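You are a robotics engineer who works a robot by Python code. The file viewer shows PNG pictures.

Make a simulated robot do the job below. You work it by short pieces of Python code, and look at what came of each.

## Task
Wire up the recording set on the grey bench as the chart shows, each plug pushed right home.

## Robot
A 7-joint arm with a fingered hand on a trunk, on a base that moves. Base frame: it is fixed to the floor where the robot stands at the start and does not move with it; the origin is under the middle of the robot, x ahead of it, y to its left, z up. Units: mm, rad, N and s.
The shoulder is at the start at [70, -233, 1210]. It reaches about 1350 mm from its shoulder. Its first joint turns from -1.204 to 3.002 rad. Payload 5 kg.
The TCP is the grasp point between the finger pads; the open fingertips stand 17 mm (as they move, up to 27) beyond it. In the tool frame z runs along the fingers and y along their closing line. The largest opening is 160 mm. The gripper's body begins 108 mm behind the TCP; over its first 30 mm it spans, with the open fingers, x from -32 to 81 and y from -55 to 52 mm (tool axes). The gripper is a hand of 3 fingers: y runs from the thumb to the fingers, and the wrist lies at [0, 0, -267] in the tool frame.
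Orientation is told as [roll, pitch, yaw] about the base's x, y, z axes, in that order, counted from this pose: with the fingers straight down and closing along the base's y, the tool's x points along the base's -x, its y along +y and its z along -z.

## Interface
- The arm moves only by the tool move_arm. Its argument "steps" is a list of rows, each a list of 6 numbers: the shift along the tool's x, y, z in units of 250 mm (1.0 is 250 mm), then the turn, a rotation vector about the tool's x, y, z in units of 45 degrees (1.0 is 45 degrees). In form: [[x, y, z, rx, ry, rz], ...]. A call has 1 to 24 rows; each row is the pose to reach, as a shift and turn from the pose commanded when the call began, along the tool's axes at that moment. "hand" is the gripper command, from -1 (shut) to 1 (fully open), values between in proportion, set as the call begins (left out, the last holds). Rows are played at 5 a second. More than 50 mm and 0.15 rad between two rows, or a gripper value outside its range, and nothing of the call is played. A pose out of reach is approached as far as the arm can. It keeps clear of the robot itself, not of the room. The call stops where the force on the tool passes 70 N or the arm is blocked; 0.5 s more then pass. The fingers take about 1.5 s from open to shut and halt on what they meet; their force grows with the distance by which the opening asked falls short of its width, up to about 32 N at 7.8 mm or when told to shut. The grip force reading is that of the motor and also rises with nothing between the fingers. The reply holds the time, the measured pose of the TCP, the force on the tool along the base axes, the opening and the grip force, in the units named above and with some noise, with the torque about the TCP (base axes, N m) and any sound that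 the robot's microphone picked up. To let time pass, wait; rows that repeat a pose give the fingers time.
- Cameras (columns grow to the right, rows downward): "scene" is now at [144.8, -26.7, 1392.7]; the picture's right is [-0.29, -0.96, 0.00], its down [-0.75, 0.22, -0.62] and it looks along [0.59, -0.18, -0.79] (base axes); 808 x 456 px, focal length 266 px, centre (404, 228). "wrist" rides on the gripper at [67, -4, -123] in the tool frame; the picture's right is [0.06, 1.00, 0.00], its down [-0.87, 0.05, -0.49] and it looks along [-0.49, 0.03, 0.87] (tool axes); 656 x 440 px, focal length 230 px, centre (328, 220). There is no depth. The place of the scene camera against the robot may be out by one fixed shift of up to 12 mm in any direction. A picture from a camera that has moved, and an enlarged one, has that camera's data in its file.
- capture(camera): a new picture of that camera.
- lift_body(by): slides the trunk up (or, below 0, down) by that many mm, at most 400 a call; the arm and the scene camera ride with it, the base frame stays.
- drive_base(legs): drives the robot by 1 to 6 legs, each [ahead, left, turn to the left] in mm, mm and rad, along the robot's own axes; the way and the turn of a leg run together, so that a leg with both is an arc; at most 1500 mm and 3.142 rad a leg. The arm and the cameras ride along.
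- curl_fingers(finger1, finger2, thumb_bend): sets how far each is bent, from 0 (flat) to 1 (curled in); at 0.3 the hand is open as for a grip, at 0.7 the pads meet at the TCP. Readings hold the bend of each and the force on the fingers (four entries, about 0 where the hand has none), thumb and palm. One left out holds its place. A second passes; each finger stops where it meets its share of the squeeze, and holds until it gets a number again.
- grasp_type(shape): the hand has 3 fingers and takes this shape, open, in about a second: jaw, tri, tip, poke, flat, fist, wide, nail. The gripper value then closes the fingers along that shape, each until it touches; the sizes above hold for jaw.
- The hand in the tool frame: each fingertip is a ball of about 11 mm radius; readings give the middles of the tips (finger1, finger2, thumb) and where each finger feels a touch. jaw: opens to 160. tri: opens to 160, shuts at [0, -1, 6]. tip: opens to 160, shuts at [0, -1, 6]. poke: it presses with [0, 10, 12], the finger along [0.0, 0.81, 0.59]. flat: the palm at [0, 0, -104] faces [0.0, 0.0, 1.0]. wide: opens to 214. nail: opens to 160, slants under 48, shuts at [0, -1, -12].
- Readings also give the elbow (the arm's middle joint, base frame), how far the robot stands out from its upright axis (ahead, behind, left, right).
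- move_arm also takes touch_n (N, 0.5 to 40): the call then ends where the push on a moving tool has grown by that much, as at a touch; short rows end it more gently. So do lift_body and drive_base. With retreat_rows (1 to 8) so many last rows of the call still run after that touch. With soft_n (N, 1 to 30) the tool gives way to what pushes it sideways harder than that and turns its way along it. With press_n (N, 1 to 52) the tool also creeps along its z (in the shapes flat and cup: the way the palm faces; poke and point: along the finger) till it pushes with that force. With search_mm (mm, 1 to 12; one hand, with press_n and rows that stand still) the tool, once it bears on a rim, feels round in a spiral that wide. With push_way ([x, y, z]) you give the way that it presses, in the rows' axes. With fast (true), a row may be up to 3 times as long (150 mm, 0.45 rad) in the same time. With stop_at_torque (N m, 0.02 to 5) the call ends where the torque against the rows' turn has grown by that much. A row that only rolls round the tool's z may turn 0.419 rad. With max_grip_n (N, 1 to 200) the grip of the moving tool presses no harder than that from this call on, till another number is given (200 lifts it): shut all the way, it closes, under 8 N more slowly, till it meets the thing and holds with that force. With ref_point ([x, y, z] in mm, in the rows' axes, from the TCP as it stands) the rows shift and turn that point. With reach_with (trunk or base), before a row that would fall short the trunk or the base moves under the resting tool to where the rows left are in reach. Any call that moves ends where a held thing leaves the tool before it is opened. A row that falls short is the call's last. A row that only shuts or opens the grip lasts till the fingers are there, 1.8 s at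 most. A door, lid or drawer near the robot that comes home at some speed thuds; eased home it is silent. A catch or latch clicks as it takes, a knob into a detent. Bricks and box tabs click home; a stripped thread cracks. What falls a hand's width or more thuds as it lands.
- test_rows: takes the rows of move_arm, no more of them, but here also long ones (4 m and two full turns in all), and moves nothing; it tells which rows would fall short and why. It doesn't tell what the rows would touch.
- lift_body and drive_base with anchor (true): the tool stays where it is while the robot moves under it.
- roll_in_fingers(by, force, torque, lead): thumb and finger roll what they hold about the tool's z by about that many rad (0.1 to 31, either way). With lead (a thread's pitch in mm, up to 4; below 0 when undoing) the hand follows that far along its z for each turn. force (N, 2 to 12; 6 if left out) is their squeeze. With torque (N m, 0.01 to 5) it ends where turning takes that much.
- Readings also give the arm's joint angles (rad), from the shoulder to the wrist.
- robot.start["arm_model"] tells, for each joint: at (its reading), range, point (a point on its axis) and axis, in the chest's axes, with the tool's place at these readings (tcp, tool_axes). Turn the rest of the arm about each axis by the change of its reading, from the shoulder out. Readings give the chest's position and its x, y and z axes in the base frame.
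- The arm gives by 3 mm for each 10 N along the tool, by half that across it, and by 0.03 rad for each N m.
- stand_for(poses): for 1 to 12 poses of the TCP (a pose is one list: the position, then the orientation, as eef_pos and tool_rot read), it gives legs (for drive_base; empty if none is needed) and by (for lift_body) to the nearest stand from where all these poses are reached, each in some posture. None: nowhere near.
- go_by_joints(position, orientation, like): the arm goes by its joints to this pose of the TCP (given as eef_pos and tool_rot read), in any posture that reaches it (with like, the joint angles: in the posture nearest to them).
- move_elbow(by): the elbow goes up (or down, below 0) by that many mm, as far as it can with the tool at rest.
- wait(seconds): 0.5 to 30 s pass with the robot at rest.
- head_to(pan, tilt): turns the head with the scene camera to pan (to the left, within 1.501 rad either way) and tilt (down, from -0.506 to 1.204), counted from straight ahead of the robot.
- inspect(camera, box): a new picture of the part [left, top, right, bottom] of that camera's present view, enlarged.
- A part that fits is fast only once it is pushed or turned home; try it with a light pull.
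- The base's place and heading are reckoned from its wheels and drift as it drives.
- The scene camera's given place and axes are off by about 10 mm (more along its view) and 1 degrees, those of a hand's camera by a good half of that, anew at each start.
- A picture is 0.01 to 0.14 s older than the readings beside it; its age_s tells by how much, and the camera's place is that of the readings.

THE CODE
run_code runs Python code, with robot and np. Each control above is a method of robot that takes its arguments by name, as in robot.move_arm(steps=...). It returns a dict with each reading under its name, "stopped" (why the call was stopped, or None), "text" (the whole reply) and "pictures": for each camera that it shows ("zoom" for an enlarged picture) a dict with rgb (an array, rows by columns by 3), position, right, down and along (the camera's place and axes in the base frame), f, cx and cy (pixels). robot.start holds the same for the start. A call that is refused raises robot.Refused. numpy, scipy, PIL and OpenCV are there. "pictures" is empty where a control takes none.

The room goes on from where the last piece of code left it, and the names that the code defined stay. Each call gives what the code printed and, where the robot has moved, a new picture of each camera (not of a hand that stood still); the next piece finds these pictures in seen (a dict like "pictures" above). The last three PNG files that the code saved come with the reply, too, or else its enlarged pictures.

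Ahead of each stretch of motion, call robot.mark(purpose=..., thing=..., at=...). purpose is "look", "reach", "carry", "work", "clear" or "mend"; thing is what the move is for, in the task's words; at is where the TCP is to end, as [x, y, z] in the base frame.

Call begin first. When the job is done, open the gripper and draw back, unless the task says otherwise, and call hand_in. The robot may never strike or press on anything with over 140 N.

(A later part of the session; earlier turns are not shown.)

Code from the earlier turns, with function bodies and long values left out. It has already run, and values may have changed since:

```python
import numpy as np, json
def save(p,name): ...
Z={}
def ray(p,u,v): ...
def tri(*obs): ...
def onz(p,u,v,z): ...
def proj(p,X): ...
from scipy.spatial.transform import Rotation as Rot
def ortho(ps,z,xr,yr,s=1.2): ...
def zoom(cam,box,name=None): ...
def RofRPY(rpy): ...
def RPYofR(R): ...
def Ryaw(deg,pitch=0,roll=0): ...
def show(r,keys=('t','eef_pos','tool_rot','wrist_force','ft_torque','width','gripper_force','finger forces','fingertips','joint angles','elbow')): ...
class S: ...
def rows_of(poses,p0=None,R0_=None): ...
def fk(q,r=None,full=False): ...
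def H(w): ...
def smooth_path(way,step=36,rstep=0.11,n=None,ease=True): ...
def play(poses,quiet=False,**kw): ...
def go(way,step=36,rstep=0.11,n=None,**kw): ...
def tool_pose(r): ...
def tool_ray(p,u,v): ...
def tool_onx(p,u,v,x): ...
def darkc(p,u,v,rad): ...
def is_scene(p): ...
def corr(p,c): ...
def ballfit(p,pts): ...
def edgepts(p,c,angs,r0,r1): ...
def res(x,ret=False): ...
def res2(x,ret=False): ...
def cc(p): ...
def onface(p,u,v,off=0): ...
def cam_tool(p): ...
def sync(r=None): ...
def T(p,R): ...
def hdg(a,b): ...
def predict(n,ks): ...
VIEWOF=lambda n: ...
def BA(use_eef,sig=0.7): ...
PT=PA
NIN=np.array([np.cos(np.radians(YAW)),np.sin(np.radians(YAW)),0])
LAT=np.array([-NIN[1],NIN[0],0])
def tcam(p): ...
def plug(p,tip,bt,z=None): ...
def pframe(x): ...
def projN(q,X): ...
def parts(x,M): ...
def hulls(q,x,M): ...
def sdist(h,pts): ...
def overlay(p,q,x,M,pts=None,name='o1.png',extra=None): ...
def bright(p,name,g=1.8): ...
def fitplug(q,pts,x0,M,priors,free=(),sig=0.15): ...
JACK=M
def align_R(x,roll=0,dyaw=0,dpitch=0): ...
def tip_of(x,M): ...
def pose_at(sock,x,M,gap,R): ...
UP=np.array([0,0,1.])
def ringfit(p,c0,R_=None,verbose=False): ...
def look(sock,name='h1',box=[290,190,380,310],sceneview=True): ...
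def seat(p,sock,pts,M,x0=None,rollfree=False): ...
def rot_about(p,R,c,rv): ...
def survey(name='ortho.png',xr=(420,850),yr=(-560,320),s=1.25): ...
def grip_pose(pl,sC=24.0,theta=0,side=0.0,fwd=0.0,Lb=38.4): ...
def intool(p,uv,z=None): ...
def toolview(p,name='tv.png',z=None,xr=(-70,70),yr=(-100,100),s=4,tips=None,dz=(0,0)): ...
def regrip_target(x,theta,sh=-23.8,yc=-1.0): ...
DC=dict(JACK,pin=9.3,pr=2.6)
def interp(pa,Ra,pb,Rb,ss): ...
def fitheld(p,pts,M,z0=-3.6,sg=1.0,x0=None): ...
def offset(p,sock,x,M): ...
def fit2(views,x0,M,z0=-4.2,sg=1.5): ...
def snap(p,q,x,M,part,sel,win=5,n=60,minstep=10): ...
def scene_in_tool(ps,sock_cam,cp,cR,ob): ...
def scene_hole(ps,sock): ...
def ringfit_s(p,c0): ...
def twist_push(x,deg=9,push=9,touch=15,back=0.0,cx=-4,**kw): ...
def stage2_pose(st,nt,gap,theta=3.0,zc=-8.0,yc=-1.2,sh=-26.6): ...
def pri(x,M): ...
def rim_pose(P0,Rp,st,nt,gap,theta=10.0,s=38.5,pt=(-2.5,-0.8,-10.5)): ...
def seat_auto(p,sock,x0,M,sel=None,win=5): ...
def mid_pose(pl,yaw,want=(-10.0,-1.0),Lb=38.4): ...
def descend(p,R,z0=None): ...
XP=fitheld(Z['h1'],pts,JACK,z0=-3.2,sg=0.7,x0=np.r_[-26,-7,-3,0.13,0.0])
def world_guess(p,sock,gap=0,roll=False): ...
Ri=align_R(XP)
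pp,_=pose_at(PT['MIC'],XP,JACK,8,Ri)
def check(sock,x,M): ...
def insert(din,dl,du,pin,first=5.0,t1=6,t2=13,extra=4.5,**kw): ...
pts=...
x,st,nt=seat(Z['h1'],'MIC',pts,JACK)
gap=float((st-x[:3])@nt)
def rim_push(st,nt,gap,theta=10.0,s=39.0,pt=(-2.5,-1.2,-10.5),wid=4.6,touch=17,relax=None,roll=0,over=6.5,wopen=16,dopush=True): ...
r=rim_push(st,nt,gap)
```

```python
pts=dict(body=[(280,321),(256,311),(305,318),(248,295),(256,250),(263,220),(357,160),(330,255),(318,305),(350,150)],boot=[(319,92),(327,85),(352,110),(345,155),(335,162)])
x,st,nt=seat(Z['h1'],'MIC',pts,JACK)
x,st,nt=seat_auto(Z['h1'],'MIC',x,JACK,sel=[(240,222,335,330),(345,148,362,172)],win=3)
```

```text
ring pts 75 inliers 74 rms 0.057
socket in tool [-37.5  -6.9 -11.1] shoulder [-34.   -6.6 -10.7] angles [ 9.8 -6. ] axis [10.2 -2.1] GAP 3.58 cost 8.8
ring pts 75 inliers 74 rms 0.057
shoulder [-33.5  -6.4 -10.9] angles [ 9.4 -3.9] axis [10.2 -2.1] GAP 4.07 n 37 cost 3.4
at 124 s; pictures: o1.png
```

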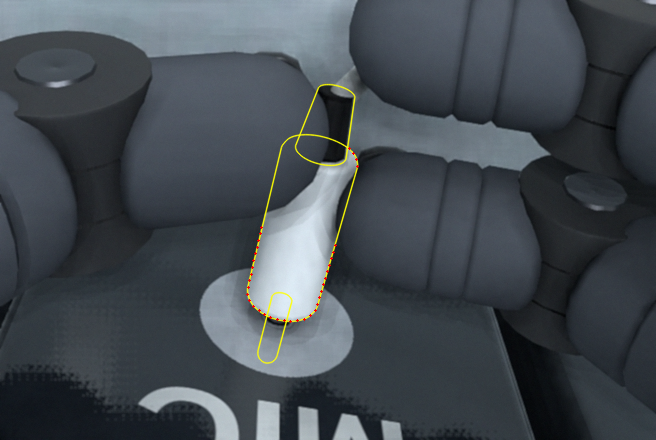

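```python
P0=S.p.copy();Rp=S.R.copy()
robot.mark(purpose='work',thing=S.thing,at=[float(v) for v in P0+UP*2.5])
r=play([(P0+UP*a+LAT*a*.25+NIN*b,Rp) for a,b in ((.8,0),(1.6,0),(2.3,.3),(2.6,1),(2.6,2),(2.6,2.5),(2.6,2.5))],touch_n=9)
print(sync(r));look('MIC')
```

```text
stopped: None
t=125.8; eef_pos=[772.4, -396.2, 796.2]; tool_rot=[0.007, 0.035, 0.239]; wrist_force=[-11.9, -0.9, 1.0]; ft_torque=[0.01, -0.05, -0.06]; width=1.8; gripper_force=0.8; finger forces=[0.0, 1.0, 0.1, 0.0, 12.9, 0.0]; fingertips=[[14.6, 11.2, -11.8], [-14.9, 10.7, -11.4], [-0.4, -13.8, -12.4]]; joint angles=[1.824, 0.85, -2.08, 1.688, -1.267, 0.148, 0.572]; elbow=[455.9, -632.9, 1294.7]
cmd [ 775.5 -395.   798.6] [ 0.4   1.94 13.86] meas-cmd [-3.1 -1.2 -2.4] [-0.01  0.06 -0.17]
EXTRA ['touch: [-, [-14.6, 1.6, -7.7], [-7.3, -5.8, -3.5]]', "joints allow a turn about the tool's z of: [2.443, -3.665]", 'heard: snap']
(array([ 773. , -396.3,  794.5]), array([ 0.38,  2.07, 13.76]))
at 126 s; pictures: scene, wrist, h1.png, h1s.png
```

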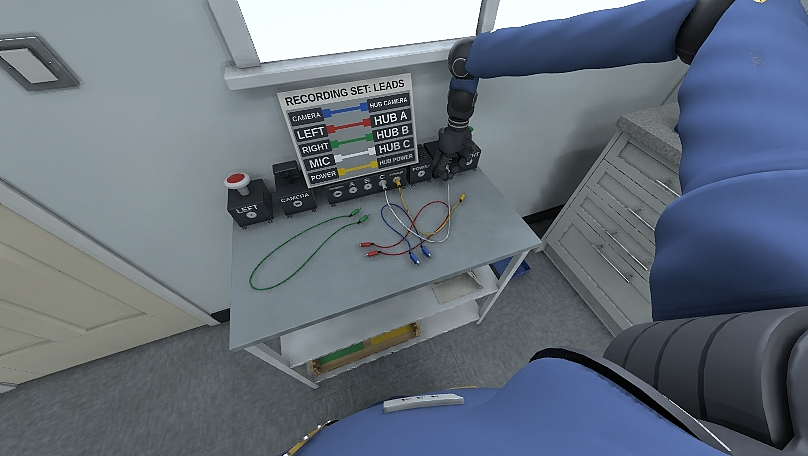

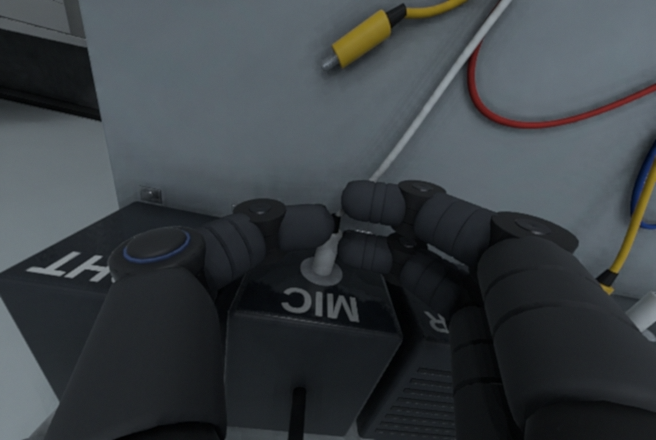

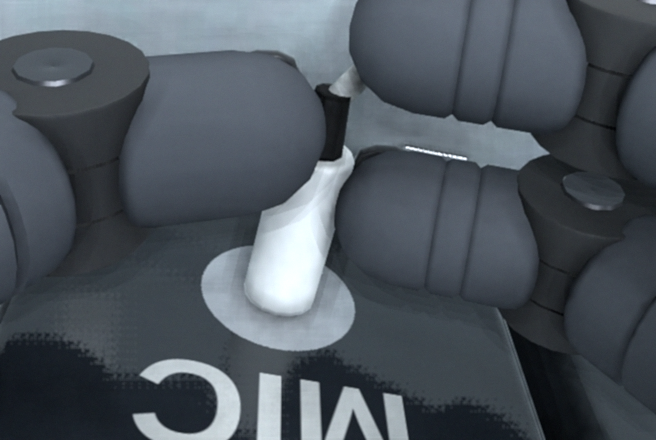

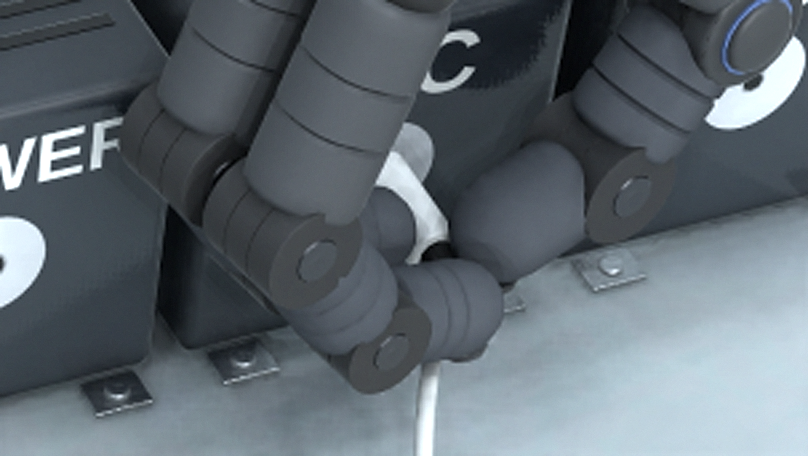

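```python
def release(up=30,back=10,R2=None,w=22,lat=0):
    F=np.array(S.last['wrist_force']);Pm=S.p+NIN*min(0,F@NIN)*0.3;Rp=S.R.copy();R2=Rp if R2 is None else R2
    pe=Pm-NIN*back+UP*up+LAT*lat
    robot.mark(purpose='clear',thing=S.thing,at=[float(v) for v in pe])
    return play([(Pm-NIN*.5,Rp),(Pm-NIN*1.5,Rp),(Pm-NIN*3+UP*3,Rp)]+interp(Pm-NIN*3+UP*3,Rp,pe,R2,(.45,1)),hand=H(w),max_grip_n=200)
r=release(up=30,back=16,R2=Ryaw(2))
print(sync(r));zoom('wrist',[280,190,380,310],'h2')
x,st,nt=seat_auto(Z['h2'],'MIC',world_guess(Z['h2'],'MIC'),JACK,win=8)
zoom('wrist',[230,0,520,200],'g1');bright(Z['g1'],'g1.png',1.5);survey(xr=(480,850),yr=(-560,-100),s=2)
```

```text
stopped: None
t=127.3; eef_pos=[756.9, -394.8, 827.3]; tool_rot=[0.002, 0.003, 0.036]; wrist_force=[-0.7, 0.2, -0.8]; ft_torque=[0.0, 0.01, -0.01]; width=20.5; gripper_force=0.0; finger forces=[0.0, 0.0, 0.1, 0.0, 0.1, 0.1]; fingertips=[[14.8, 20.3, -11.0], [-15.2, 20.8, -10.7], [0.2, -22.5, -12.7]]; joint angles=[1.866, 0.901, -2.053, 1.772, -1.295, 0.124, 0.81]; elbow=[433.7, -652.2, 1302.3]
cmd [ 756.  -396.3  828.6] [0. 0. 2.] meas-cmd [ 0.9  1.5 -1.3] [0.11 0.18 0.06]
EXTRA ["joints allow a turn about the tool's z of: [2.094, -3.84]"]
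(array([ 757.6, -395. ,  826.8]), array([0.07, 0.07, 2.08]))
ring pts 76 inliers 75 rms 0.047
shoulder [-49.9  -0.5  23. ] angles [-1.5  2.8] axis [-1.5 -0.1] GAP 0.66 n 60 cost 20.0
at 127 s; pictures: scene, wrist, o1.png, g1.png, ortho.png
```

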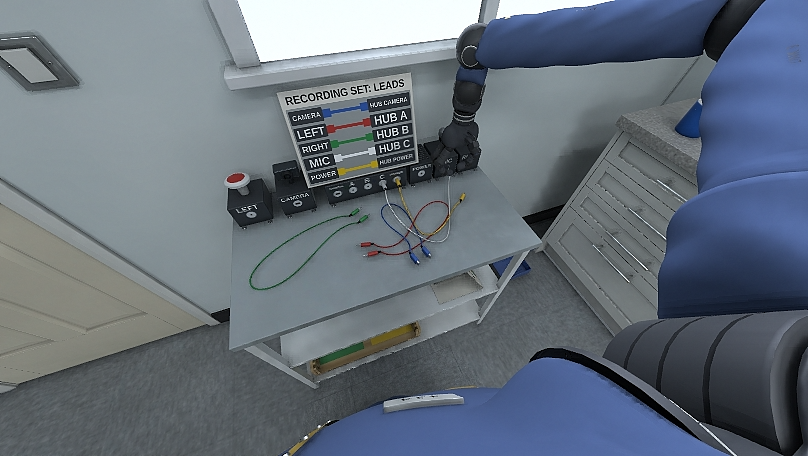

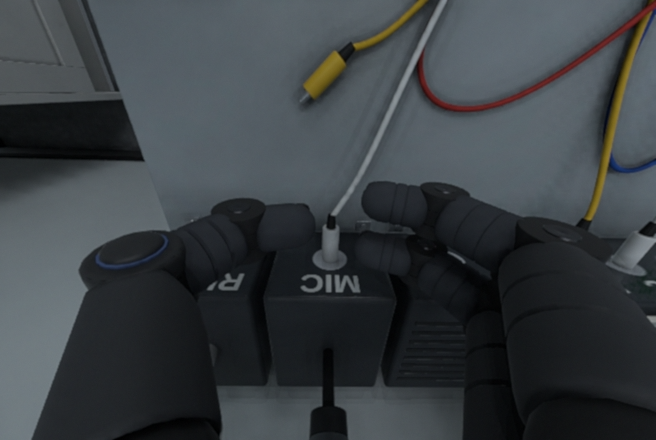

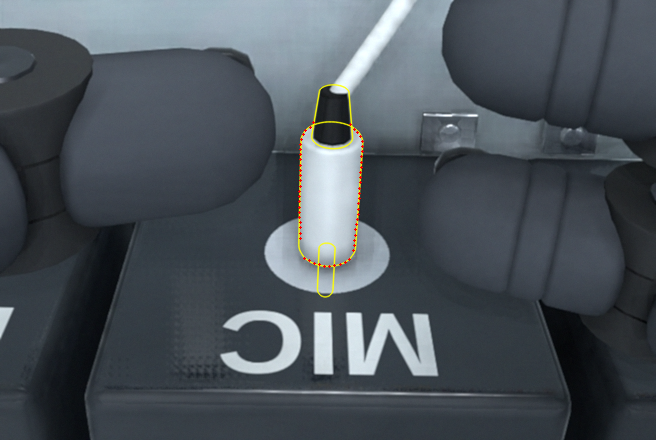

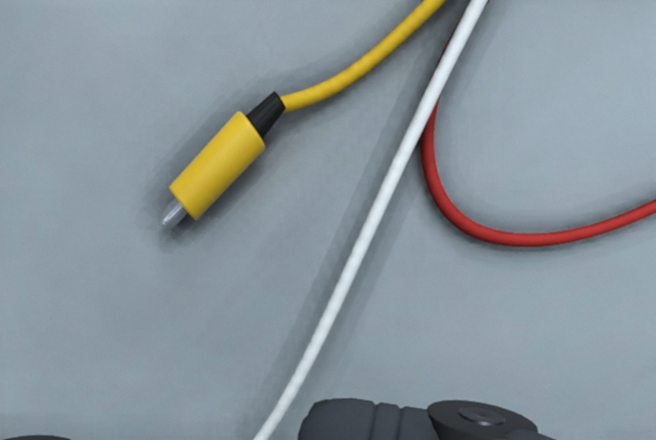

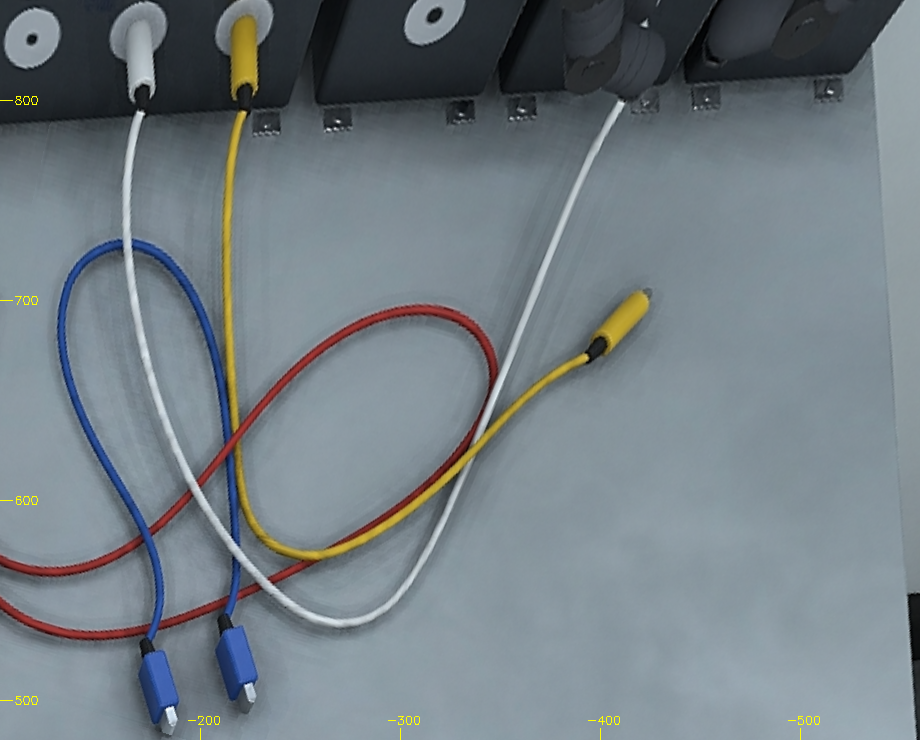

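```python
y2=plug(Z['g1'],(165,228),(280,101))
G,Rg=mid_pose(y2,hdg(*y2)+15,(-10.5,-0.5));print(G)
S.thing='yellow lead plug'
robot.mark(purpose='reach',thing=S.thing,at=[float(G[0]),float(G[1]),760])
r=go([T([712,-402,818],Ryaw(hdg(*y2)+24)),T([G[0],G[1],778],Rg)],step=20,hand=H(25))
print(sync(r));zoom('wrist',[235,120,445,290],'g1');bright(Z['g1'],'g1.png',1.5);toolview(Z['g1'])
```

```text
tip [ 705.4 -423.1  766. ] boot [ 670.3 -391.9  766. ] len 47.0 hdg -41.6
[ 679.22558095 -402.82369346  766.        ]
stopped: None
t=129.0; eef_pos=[678.8, -402.9, 777.4]; tool_rot=[-0.002, -0.003, -0.467]; wrist_force=[-0.3, -0.1, 0.2]; ft_torque=[0.01, -0.03, 0.0]; width=24.3; gripper_force=0.0; finger forces=[0.0, 0.0, 0.0, 0.0, 0.0, 0.1]; fingertips=[[14.5, 23.7, -10.5], [-14.2, 23.4, -12.5], [0.2, -23.7, -12.9]]; joint angles=[1.789, 1.011, -2.032, 1.941, -1.276, 0.002, 1.37]; elbow=[393.7, -690.2, 1269.0]
cmd [ 677.6 -404.1  779.8] [ -0.03  -0.1  -26.71] meas-cmd [ 1.2  1.2 -2.4] [-0.11 -0.03 -0.05]
EXTRA ["joints allow a turn about the tool's z of: [1.571, -4.363]"]
(array([ 678.4, -403.7,  775.9]), array([ -0.1 ,  -0.23, -26.83]))
at 129 s; pictures: scene, wrist, g1.png, tv.png
```

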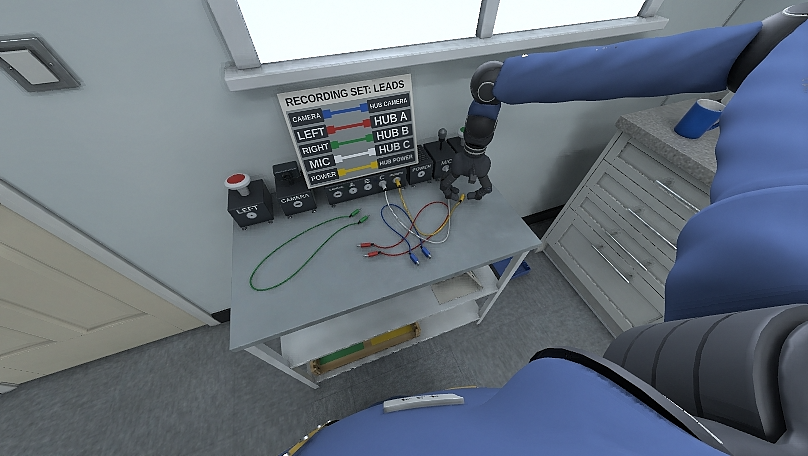

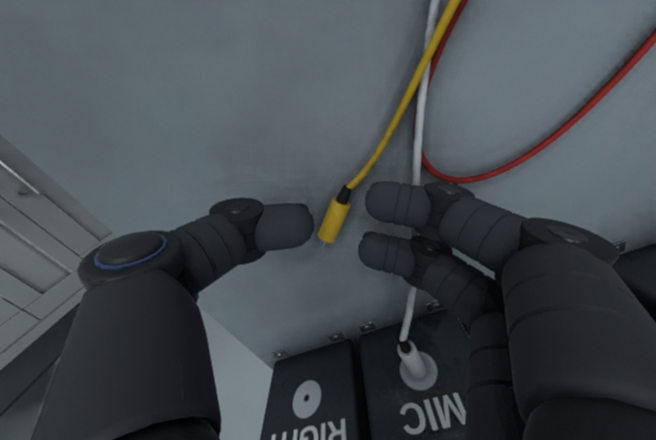

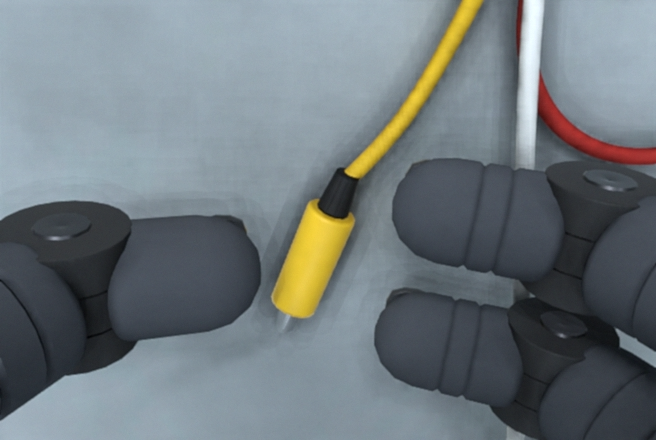

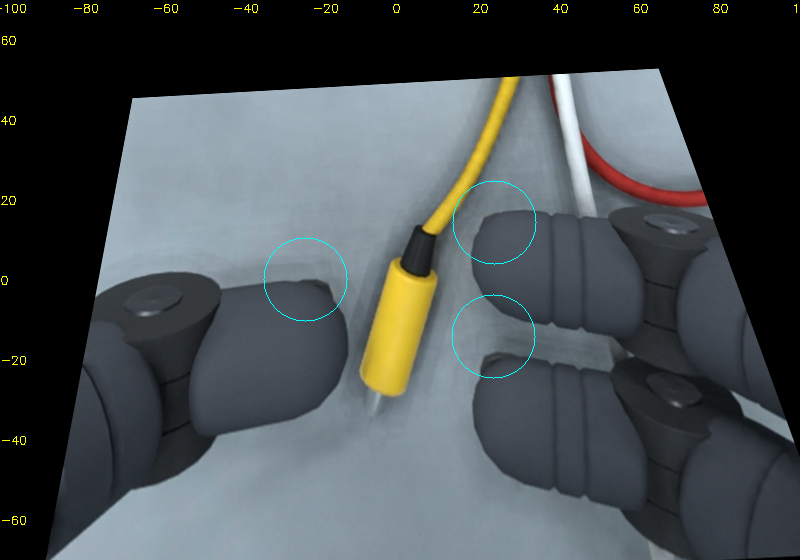

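```python
def grab(dx=0,dy=0,dyaw=0):
    P0=S.p+S.R[:,0]*dx+S.R[:,1]*dy;R_=Rot.from_rotvec(UP*np.radians(dyaw)).as_matrix()@S.R
    zoff=np.clip(S.p[2]-S.last['eef_pos'][2],-1.5,2.5)
    zs=[z+zoff for z in (783,777,772,768,765,763,761.5,760.2,759,758,757) if z+zoff<S.p[2]-2]
    n=max(1,len(zs)-7);ss=[min(1,(i+1)/n) for i in range(len(zs))]
    r=play([(np.r_[pp[:2],z],RR_) for (pp,RR_),z in zip(interp(S.p,S.R,P0,R_,ss),zs)],touch_n=3)
    return play([(S.p-UP*0.8,S.R)]*6,hand=-1,max_grip_n=5,press_n=3)
r=grab(dx=-0.5,dy=1.8)
print(sync(r));zoom('wrist',[285,165,395,290],'h1');bright(Z['h1'],'h1.png',1.5)
```

```text
stopped: stopped in row 9: the force on the tool changed by as much as was asked; the commanded pose now lies on the row's line, as far along as the tool got
t=131.5; eef_pos=[678.3, -402.4, 759.5]; tool_rot=[-0.002, -0.003, -0.467]; wrist_force=[0.3, -0.5, 0.9]; ft_torque=[0.03, -0.03, -0.03]; width=24.5; gripper_force=0.1; finger forces=[0.1, 0.1, 0.0, 0.0, 0.1, 0.1]; fingertips=[[15.0, 23.2, -12.1], [-14.2, 23.4, -12.5], [0.2, -23.7, -12.9]]; joint angles=[1.78, 1.002, -2.058, 1.932, -1.244, -0.01, 1.368]; elbow=[397.8, -688.9, 1262.6]
cmd [ 678.3 -402.4  759.5] [ -0.11  -0.17 -26.76] meas-cmd [0. 0. 0.] [0. 0. 0.]
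EXTRA ["joints allow a turn about the tool's z of: [1.571, -4.363]", "stopped in row 9: the force on the tool changed by as much as was asked; the commanded pose now lies on the row's line, as far along as the tool got"]
stopped: None
t=134.9; eef_pos=[678.5, -401.9, 759.2]; tool_rot=[0.0, -0.003, -0.467]; wrist_force=[-0.3, -0.5, 3.3]; ft_torque=[0.05, -0.05, 0.0]; width=1.1; gripper_force=4.8; finger forces=[0.9, 6.6, 0.1, 0.0, 6.9, 0.0]; fingertips=[[14.4, 6.5, -10.8], [-13.9, 9.8, -10.6], [-0.2, -18.0, -13.1]]; joint angles=[1.777, 1.002, -2.054, 1.932, -1.244, -0.012, 1.368]; elbow=[395.9, -688.4, 1261.6]
cmd [ 678.5 -401.9  759.2] [  0.    -0.17 -26.76] meas-cmd [0. 0. 0.] [0. 0. 0.]
EXTRA ['mean force: [0.12, 0.75, 3.09]', 'touch: [[14.2, 5.9, -0.8], [-14.9, 4.1, -7.2], [-3.4, -10.1, -10.8]]', "joints allow a turn about the tool's z of: [1.571, -4.363]"]
(array([ 679.8, -401.3,  756.7]), array([ 2.000e-02, -2.100e-01, -2.671e+01]))
at 135 s; pictures: scene, wrist, h1.png
```

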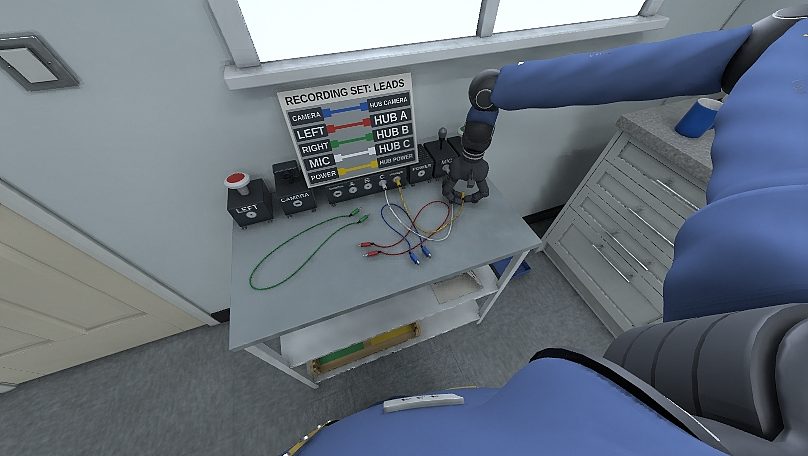

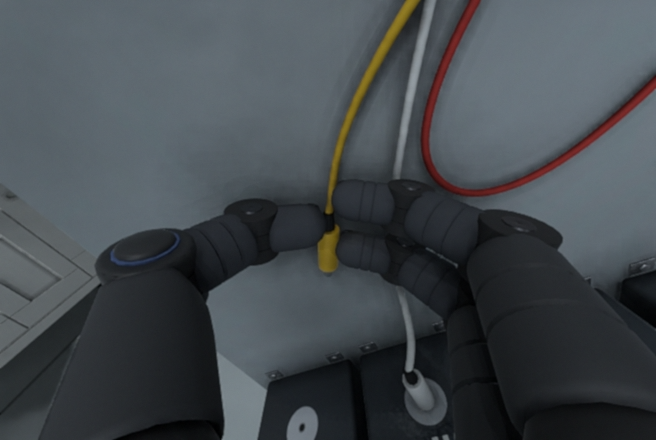

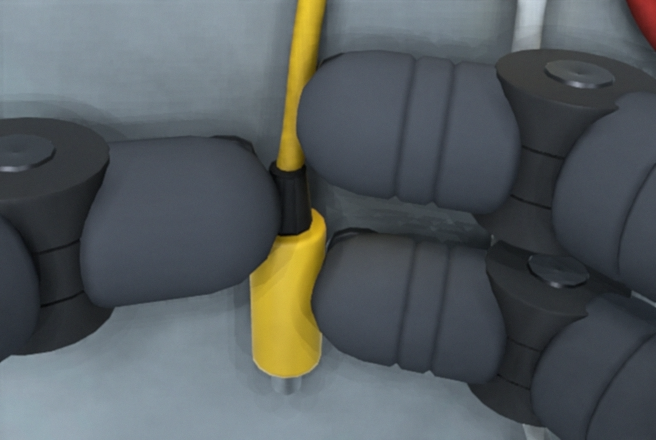

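```python
g=Z['h1'];q=tcam(g);zt=-7.5
pts=dict(body=[(251,280),(253,360),(262,372),(287,377),(315,368),(326,230),(318,211)],pin=[(272,385),(301,385),(286,395)],boot=[(271,170),(305,172),(312,225),(292,237)])
x,_,c=fitplug(q,pts,np.r_[-30,-4,zt,0,0],DC,lambda x,M:[(x[2]-zt)/.3,x[4]/.01]);print(x[:3].round(1),np.degrees(x[3:]).round(1),c)
pg,Rg=regrip_target(x,np.degrees(x[3]),sh=-23.8,yc=-2.5);print(pg-S.p)
robot.mark(purpose='mend',thing=S.thing,at=[float(v) for v in pg])
P0=S.p.copy()
r=play([(P0+UP*.7,S.R)]*2+[(P0+(pg-P0)*s+UP*.5,S.R) for s in (.5,1)],hand=H(17))
r=play([(S.p-UP*0.8,S.R)]*6,hand=-1,max_grip_n=5,press_n=3)
print(sync(r));zoom('wrist',[285,165,395,290],'h1');bright(Z['h1'],'h1.png',1.5)
```

```text
[-31.9  -3.   -7.5] [-2.9  2.5] 14.14871320411704
[ 6.77241427 -4.70645412  0.        ]
stopped: None
t=136.8; eef_pos=[686.3, -407.2, 758.5]; tool_rot=[-0.002, -0.002, -0.467]; wrist_force=[-0.4, 0.1, 0.2]; ft_torque=[-0.01, -0.02, 0.01]; width=17.5; gripper_force=0.1; finger forces=[0.0, 0.0, 0.1, 0.0, 0.0, 0.0]; fingertips=[[15.1, 20.2, -12.4], [-14.7, 19.3, -11.8], [0.4, -19.4, -14.7]]; joint angles=[1.775, 1.0, -2.053, 1.913, -1.246, -0.005, 1.351]; elbow=[397.4, -687.8, 1261.4]
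cmd [ 685.3 -406.6  759.7] [  0.    -0.17 -26.76] meas-cmd [ 1.  -0.6 -1.2] [-0.08  0.1  -0.  ]
EXTRA ["joints allow a turn about the tool's z of: [1.571, -4.363]"]
stopped: None
t=138.6; eef_pos=[686.4, -407.6, 757.9]; tool_rot=[0.0, -0.003, -0.467]; wrist_force=[0.6, 0.7, 2.2]; ft_torque=[0.02, -0.02, -0.02]; width=3.8; gripper_force=5.2; finger forces=[1.1, 2.4, 0.0, 0.1, 5.0, 0.2]; fingertips=[[15.1, 8.2, -11.2], [-15.3, 12.0, -12.3], [0.0, -17.7, -13.2]]; joint angles=[1.775, 1.0, -2.051, 1.911, -1.246, -0.005, 1.349]; elbow=[397.4, -687.8, 1261.4]
cmd [ 686.4 -407.6  757.9] [  0.    -0.17 -26.76] meas-cmd [0. 0. 0.] [0. 0. 0.]
EXTRA ['mean force: [-0.07, 0.72, 3.2]', 'touch: [[14.3, 4.7, -2.6], [-16.2, 4.2, -8.4], [0.1, -8.9, -9.9]]', "joints allow a turn about the tool's z of: [1.571, -4.363]"]
(array([ 686. , -407.8,  758.7]), array([-1.000e-02, -1.500e-01, -2.679e+01]))
at 139 s; pictures: scene, wrist, h1.png
```

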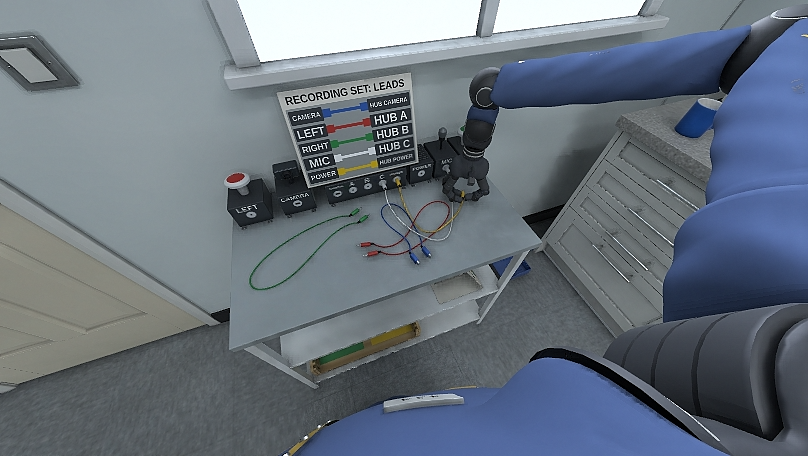

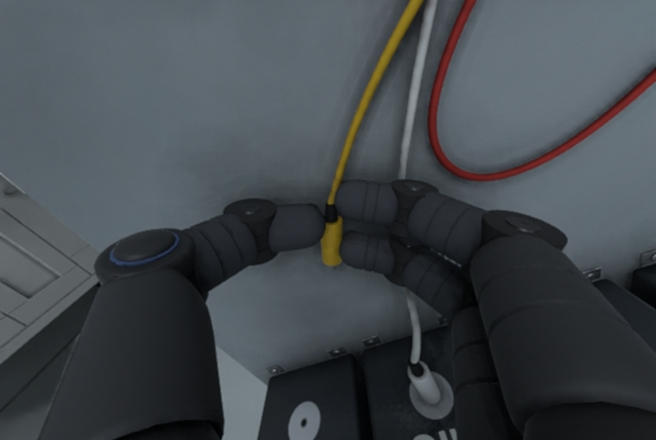

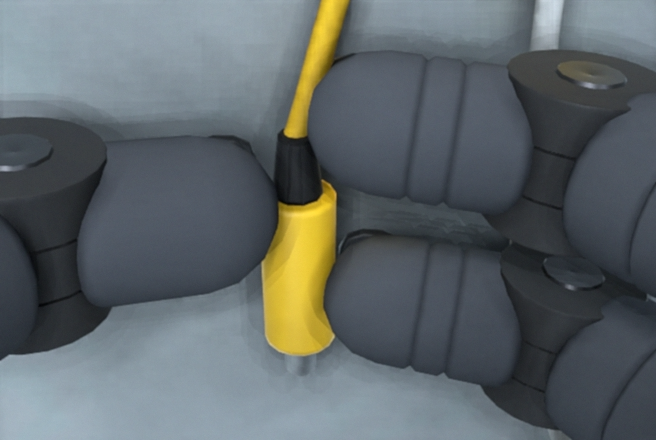

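```python
P0=S.p.copy();R0_=S.R.copy()
robot.mark(purpose='carry',thing=S.thing,at=[755,-303,798])
ds=([0,0,0],[0,0,1],[0,0,7],[0,1,17],[2,8,30],[8,28,42],[18,58,46],[28,82,45],[34,94,43])
Rs_=[R for _,R in interp(P0,R0_,P0,Ryaw(0),(0,0,0,.05,.25,.5,.75,.93,1))]
r=play([(P0+d,R) for d,R in zip(ds,Rs_)],hand=-1,max_grip_n=14)
print(sync(r));zoom('wrist',[305,190,365,275],'h1');bright(Z['h1'],'h1.png',1.6)
```

```text
stopped: None
t=140.9; eef_pos=[720.7, -313.4, 800.3]; tool_rot=[0.0, 0.004, 0.0]; wrist_force=[1.1, 0.3, 0.0]; ft_torque=[0.0, 0.02, 0.0]; width=0.2; gripper_force=10.0; finger forces=[2.4, 4.6, 0.1, 0.0, 11.3, 0.0]; fingertips=[[15.2, 6.9, -11.0], [-15.3, 10.2, -11.1], [0.2, -15.2, -13.5]]; joint angles=[1.815, 0.838, -2.026, 1.894, -1.264, 0.066, 1.031]; elbow=[464.1, -628.8, 1295.2]
cmd [ 720.4 -313.6  800.9] [0. 0. 0.] meas-cmd [ 0.3  0.2 -0.6] [-0.    0.23 -0.  ]
EXTRA ['touch: [[9.5, -0.3, -7.0], [-20.0, 4.2, -3.5], [-2.7, -7.7, -6.0]]', "joints allow a turn about the tool's z of: [1.92, -4.014]"]
(array([ 720.2, -313.1,  800.2]), array([ 0.14,  0.04, -0.13]))
at 141 s; pictures: scene, wrist, h1.png
```

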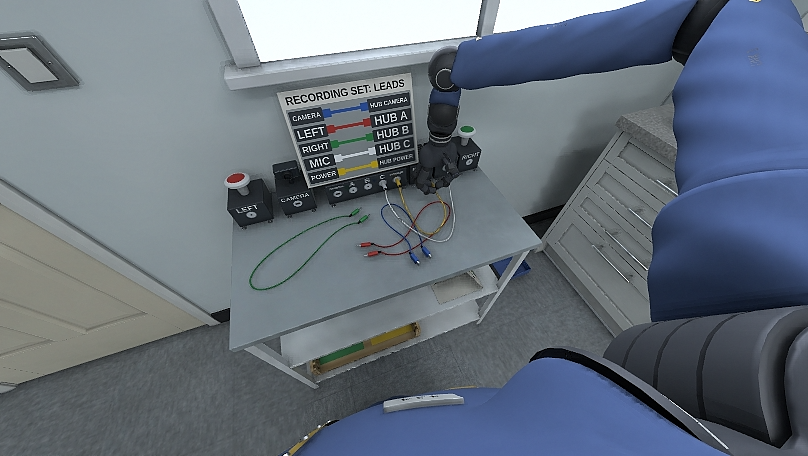

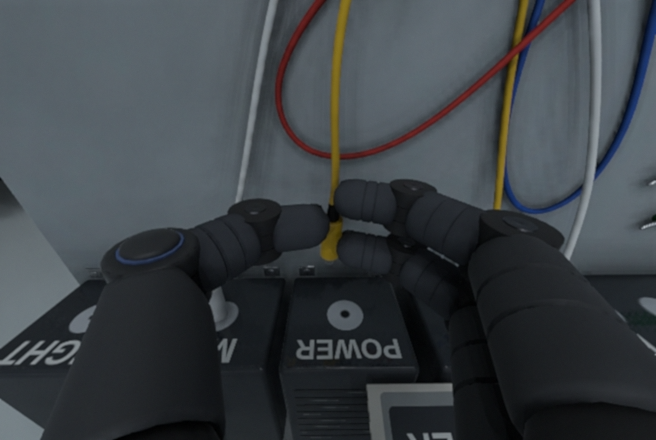

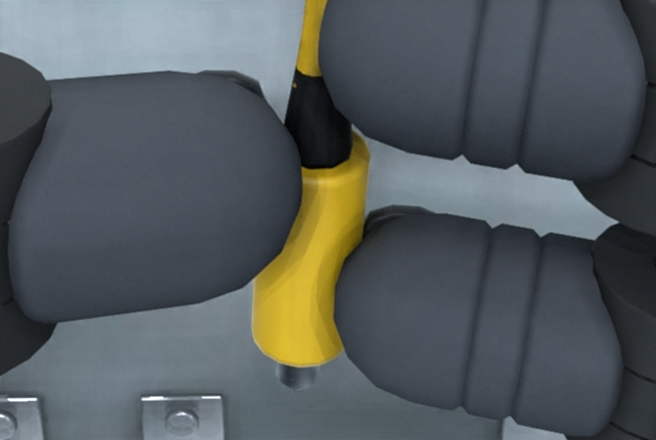

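```python
pts=dict(body=[(254,290),(252,335),(265,355),(300,367),(332,359),(370,160),(365,205),(362,133)],pin=[(276,370),(281,383),(318,372),(312,384),(296,390)],boot=[(295,72),(286,120),(322,169),(350,150),(303,166)])
XP=fitheld(Z['h1'],pts,DC,z0=-3.8,sg=0.6,x0=np.r_[-27,-3,-1,0.02,0.15])
```

```text
shoulder [-27.3  -2.3  -1.6] angles [-0.   7.7] tip [-36.5  -2.3  -0.4] cost 5.8
at 141 s; pictures: o1.png
```

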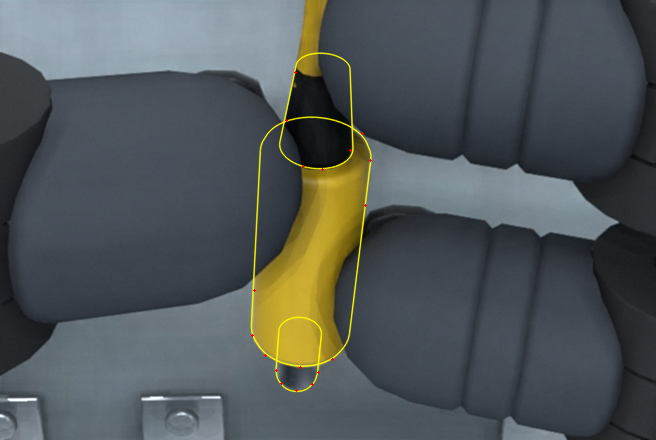

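```python
Ri=align_R(XP)
pp,_=pose_at(PT['POWER'],XP,DC,7,Ri);print(pp,np.degrees(RPYofR(Ri)))
robot.mark(purpose='carry',thing=S.thing,at=[float(v) for v in pp])
r=go([T(pp,Ri)],step=13)
print(sync(r));sk,d,qs=check('POWER',XP,DC)
```

```text
[ 759.15695971 -301.8026655   796.7599749 ] [ 5.51598343e-04 -7.71328907e+00  3.53181256e+00]
stopped: None
t=142.3; eef_pos=[759.3, -302.5, 797.5]; tool_rot=[-0.001, -0.134, 0.067]; wrist_force=[-0.5, 0.3, -0.3]; ft_torque=[-0.03, -0.02, 0.01]; width=0.2; gripper_force=9.9; finger forces=[2.3, 4.6, 0.1, 0.0, 10.8, 0.0]; fingertips=[[15.2, 6.9, -11.0], [-15.3, 10.2, -11.1], [0.2, -15.2, -13.5]]; joint angles=[1.796, 0.834, -2.014, 1.895, -1.19, -0.059, 0.967]; elbow=[465.5, -627.9, 1283.9]
cmd [ 759.3 -302.3  797.5] [-0.14 -7.74  3.68] meas-cmd [-0.  -0.2 -0. ] [0.08 0.07 0.17]
EXTRA ['touch: [[10.2, 0.1, -7.4], [-17.9, 3.3, -3.1], [-1.3, -7.6, -5.7]]', "joints allow a turn about the tool's z of: [2.094, -4.014]"]
(array([ 759.5, -301.3,  796.8]), array([-0.04, -7.95,  3.84]))
ring pts 77 inliers 77 rms 0.064
socket - tip: in, left, up [ 6.16 -0.17  0.8 ] plug axis left, up (deg) [0.3 0.2]
at 142 s; pictures: scene, wrist, h1s.png, o1.png, o2.png
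```

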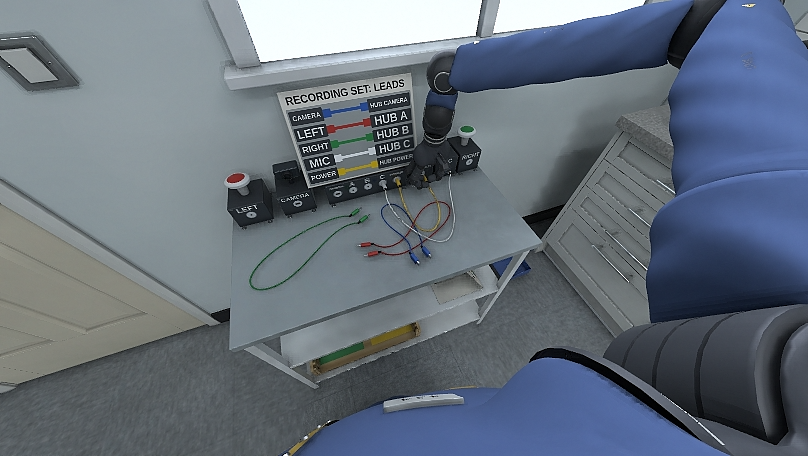

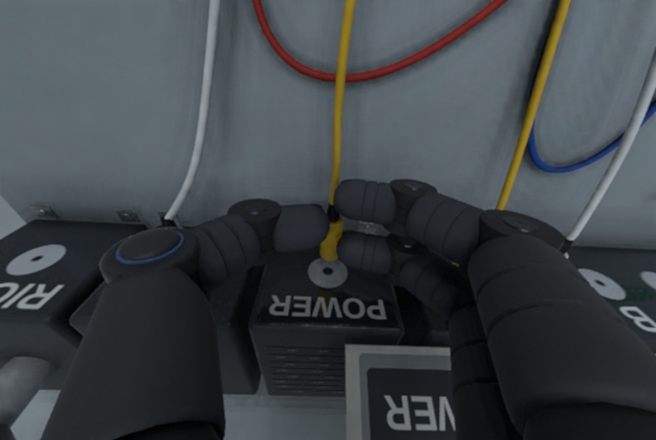

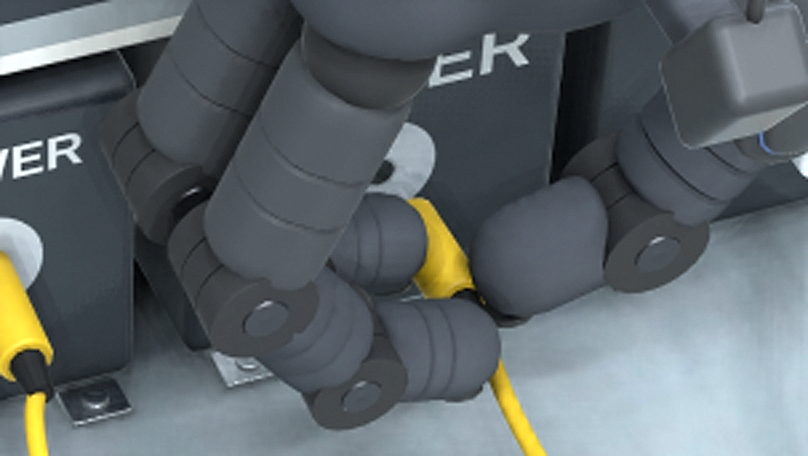

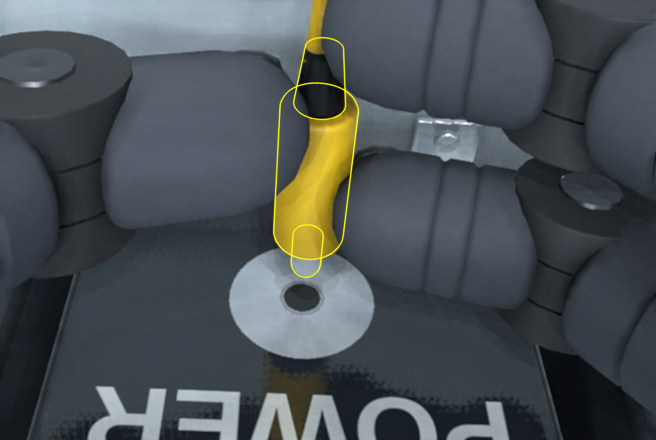

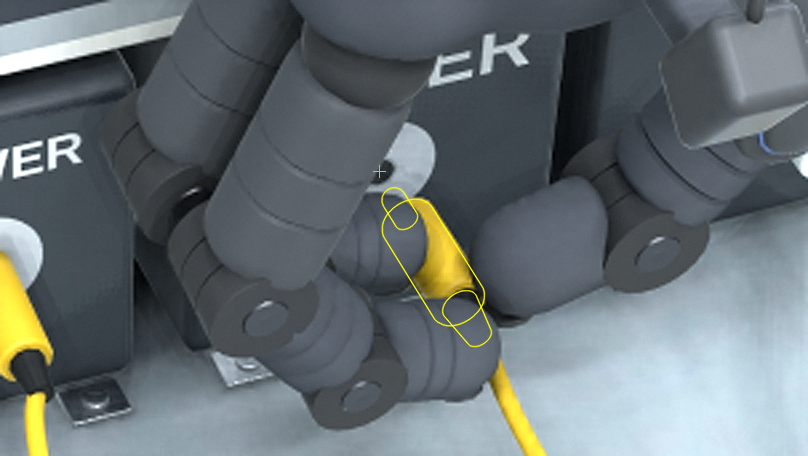

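```python
r=insert(6.2,-0.2,1.1,9.3,first=7.0,t1=6,t2=0)
print(sync(r));look('POWER',sceneview=False)
```

```text
stopped: None
t=144.7; eef_pos=[770.7, -300.6, 799.4]; tool_rot=[0.0, -0.136, 0.067]; wrist_force=[-6.3, -1.5, 2.1]; ft_torque=[0.02, -0.07, -0.05]; width=0.3; gripper_force=14.2; finger forces=[2.3, 7.0, 0.1, 0.0, 15.0, 0.1]; fingertips=[[15.7, 7.0, -9.8], [-15.3, 10.2, -11.1], [0.2, -15.2, -13.5]]; joint angles=[1.792, 0.824, -2.009, 1.866, -1.19, -0.052, 0.955]; elbow=[468.8, -618.9, 1283.2]
cmd [ 771.8 -301.7  798.6] [-0.14 -7.74  3.68] meas-cmd [-1.1  1.1  0.8] [ 0.15 -0.04  0.18]
EXTRA ['touch: [[10.7, 0.5, -7.4], [-19.4, 4.2, -2.3], [-3.6, -8.7, -5.2]]', "joints allow a turn about the tool's z of: [2.094, -4.014]"]
(array([ 770. , -300.9,  796.9]), array([ 0.04, -7.86,  3.75]))
at 145 s; pictures: scene, wrist, h1.png
```

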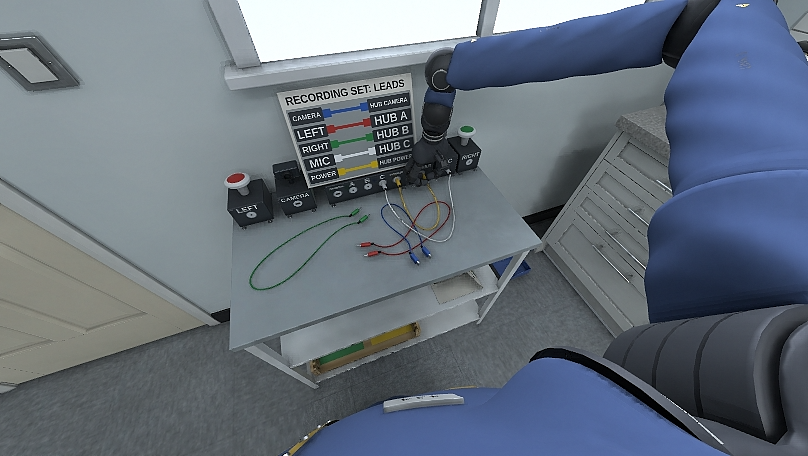

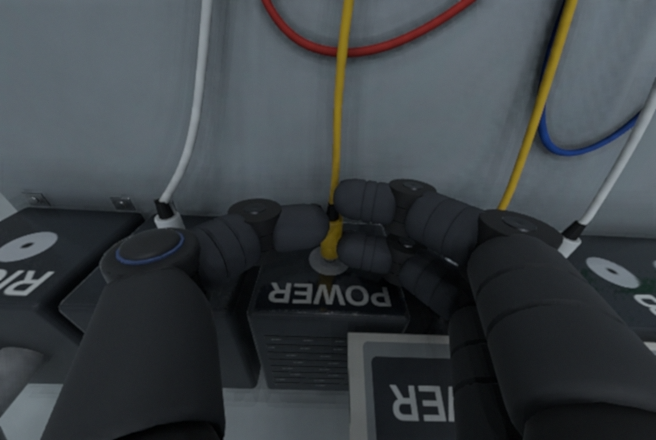

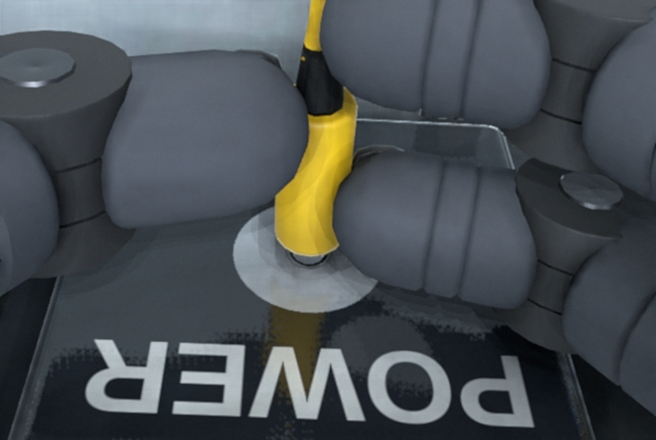

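```python
pts=dict(body=[(308,256),(285,248),(332,251),(275,232),(276,200),(357,110),(353,150),(348,90)],boot=[(303,50),(295,90),(322,116),(343,105)])
x,st,nt=seat(Z['h1'],'POWER',pts,DC);gap=float((st-x[:3])@nt)
print([round((st-np.array(t))@nt,1) for t in r['fingertips']])
```

```text
ring pts 54 inliers 54 rms 0.052
socket in tool [-31.8  -2.   -0.8] shoulder [-27.   -2.1  -1.3] angles [-0.6  7.4] axis [0.2 7.9] GAP 4.87 cost 1.5
[np.float64(48.3), np.float64(17.8), np.float64(33.4)]
at 145 s; pictures: o1.png
```

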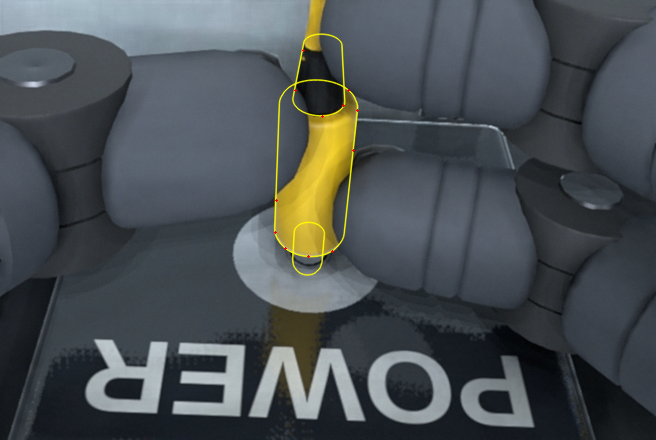

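```python
P0=S.p+UP*0.6;Rp=S.R.copy()
robot.mark(purpose='work',thing=S.thing,at=[float(v) for v in P0+NIN*5])
r=play([(P0+NIN*s,Rp) for s in np.arange(1.2,8.5,1.2)],touch_n=11)
print(sync(r));look('POWER',sceneview=False)
```

```text
stopped: None
t=146.6; eef_pos=[776.7, -302.1, 799.2]; tool_rot=[0.0, -0.134, 0.067]; wrist_force=[-10.2, 0.5, 0.4]; ft_torque=[0.0, -0.04, 0.02]; width=0.3; gripper_force=13.5; finger forces=[3.3, 7.6, 0.0, 0.0, 14.7, 0.0]; fingertips=[[15.7, 7.0, -9.8], [-15.3, 10.2, -11.1], [0.2, -15.2, -13.5]]; joint angles=[1.789, 0.819, -2.005, 1.85, -1.19, -0.045, 0.944]; elbow=[471.8, -622.7, 1284.5]
cmd [ 780.2 -301.2  799.2] [-0.14 -7.74  3.68] meas-cmd [-3.5 -0.9 -0. ] [0.14 0.07 0.18]
EXTRA ['touch: [[11.1, -0.3, -6.5], [-20.9, 4.4, -2.1], [-2.4, -8.7, -5.2]]', "joints allow a turn about the tool's z of: [2.094, -4.014]", 'heard: snap']
(array([ 774.6, -301.2,  798. ]), array([-0.01, -7.82,  3.84]))
at 147 s; pictures: scene, wrist, h1.png
```

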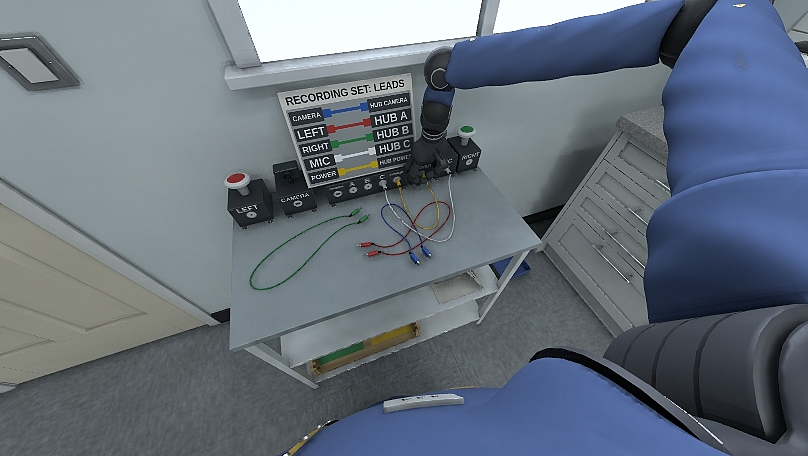

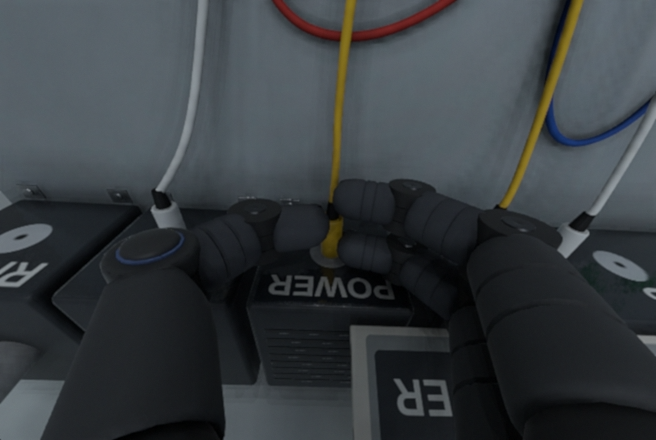

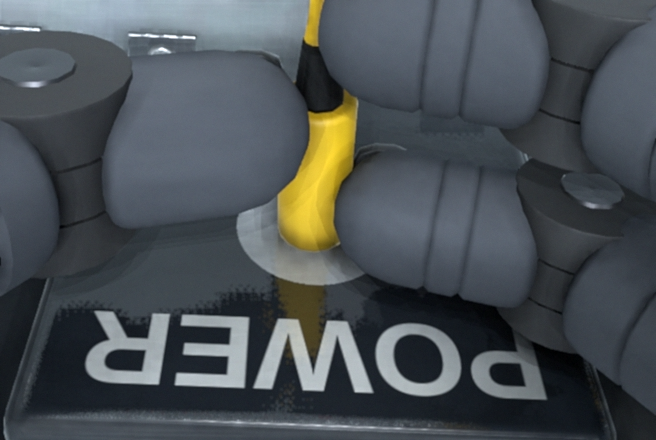

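```python
r=release(up=30,back=16,R2=Ryaw(0,-3),w=24)
print(sync(r));zoom('wrist',[280,180,380,300],'h2')
x,st,nt=seat_auto(Z['h2'],'POWER',world_guess(Z['h2'],'POWER'),DC,win=8)
sc=cc(robot.capture(camera='scene')['pictures']['scene']);c=proj(sc,[705,-60,766]);zoom('scene',[c[0]-30,c[1]-20,c[0]+30,c[1]+22],'g1s');survey(xr=(480,850),yr=(-300,160),s=2)
```

```text
stopped: None
t=148.0; eef_pos=[759.2, -301.6, 830.0]; tool_rot=[0.003, -0.053, 0.002]; wrist_force=[0.3, -0.2, -0.2]; ft_torque=[0.0, -0.01, -0.01]; width=24.0; gripper_force=0.0; finger forces=[0.1, 0.0, 0.0, 0.1, 0.0, 0.0]; fingertips=[[15.0, 23.2, -11.9], [-15.1, 21.6, -11.8], [0.6, -23.4, -13.7]]; joint angles=[1.833, 0.808, -1.995, 1.848, -1.269, 0.059, 1.016]; elbow=[473.0, -618.6, 1302.7]
cmd [ 761.2 -302.4  829.2] [-0. -3.  0.] meas-cmd [-2.   0.8  0.8] [ 0.17 -0.04  0.12]
EXTRA ["joints allow a turn about the tool's z of: [1.92, -4.014]"]
(array([ 759.9, -301.1,  829.3]), array([ 0.23, -3.16,  0.2 ]))
ring pts 75 inliers 75 rms 0.051
shoulder [-40.    0.2  27.5] angles [-3.5  6.2] axis [-3.3  3.2] GAP -0.05 n 64 cost 9.8
at 148 s; pictures: scene, wrist, o1.png, g1s.png, ortho.png
```

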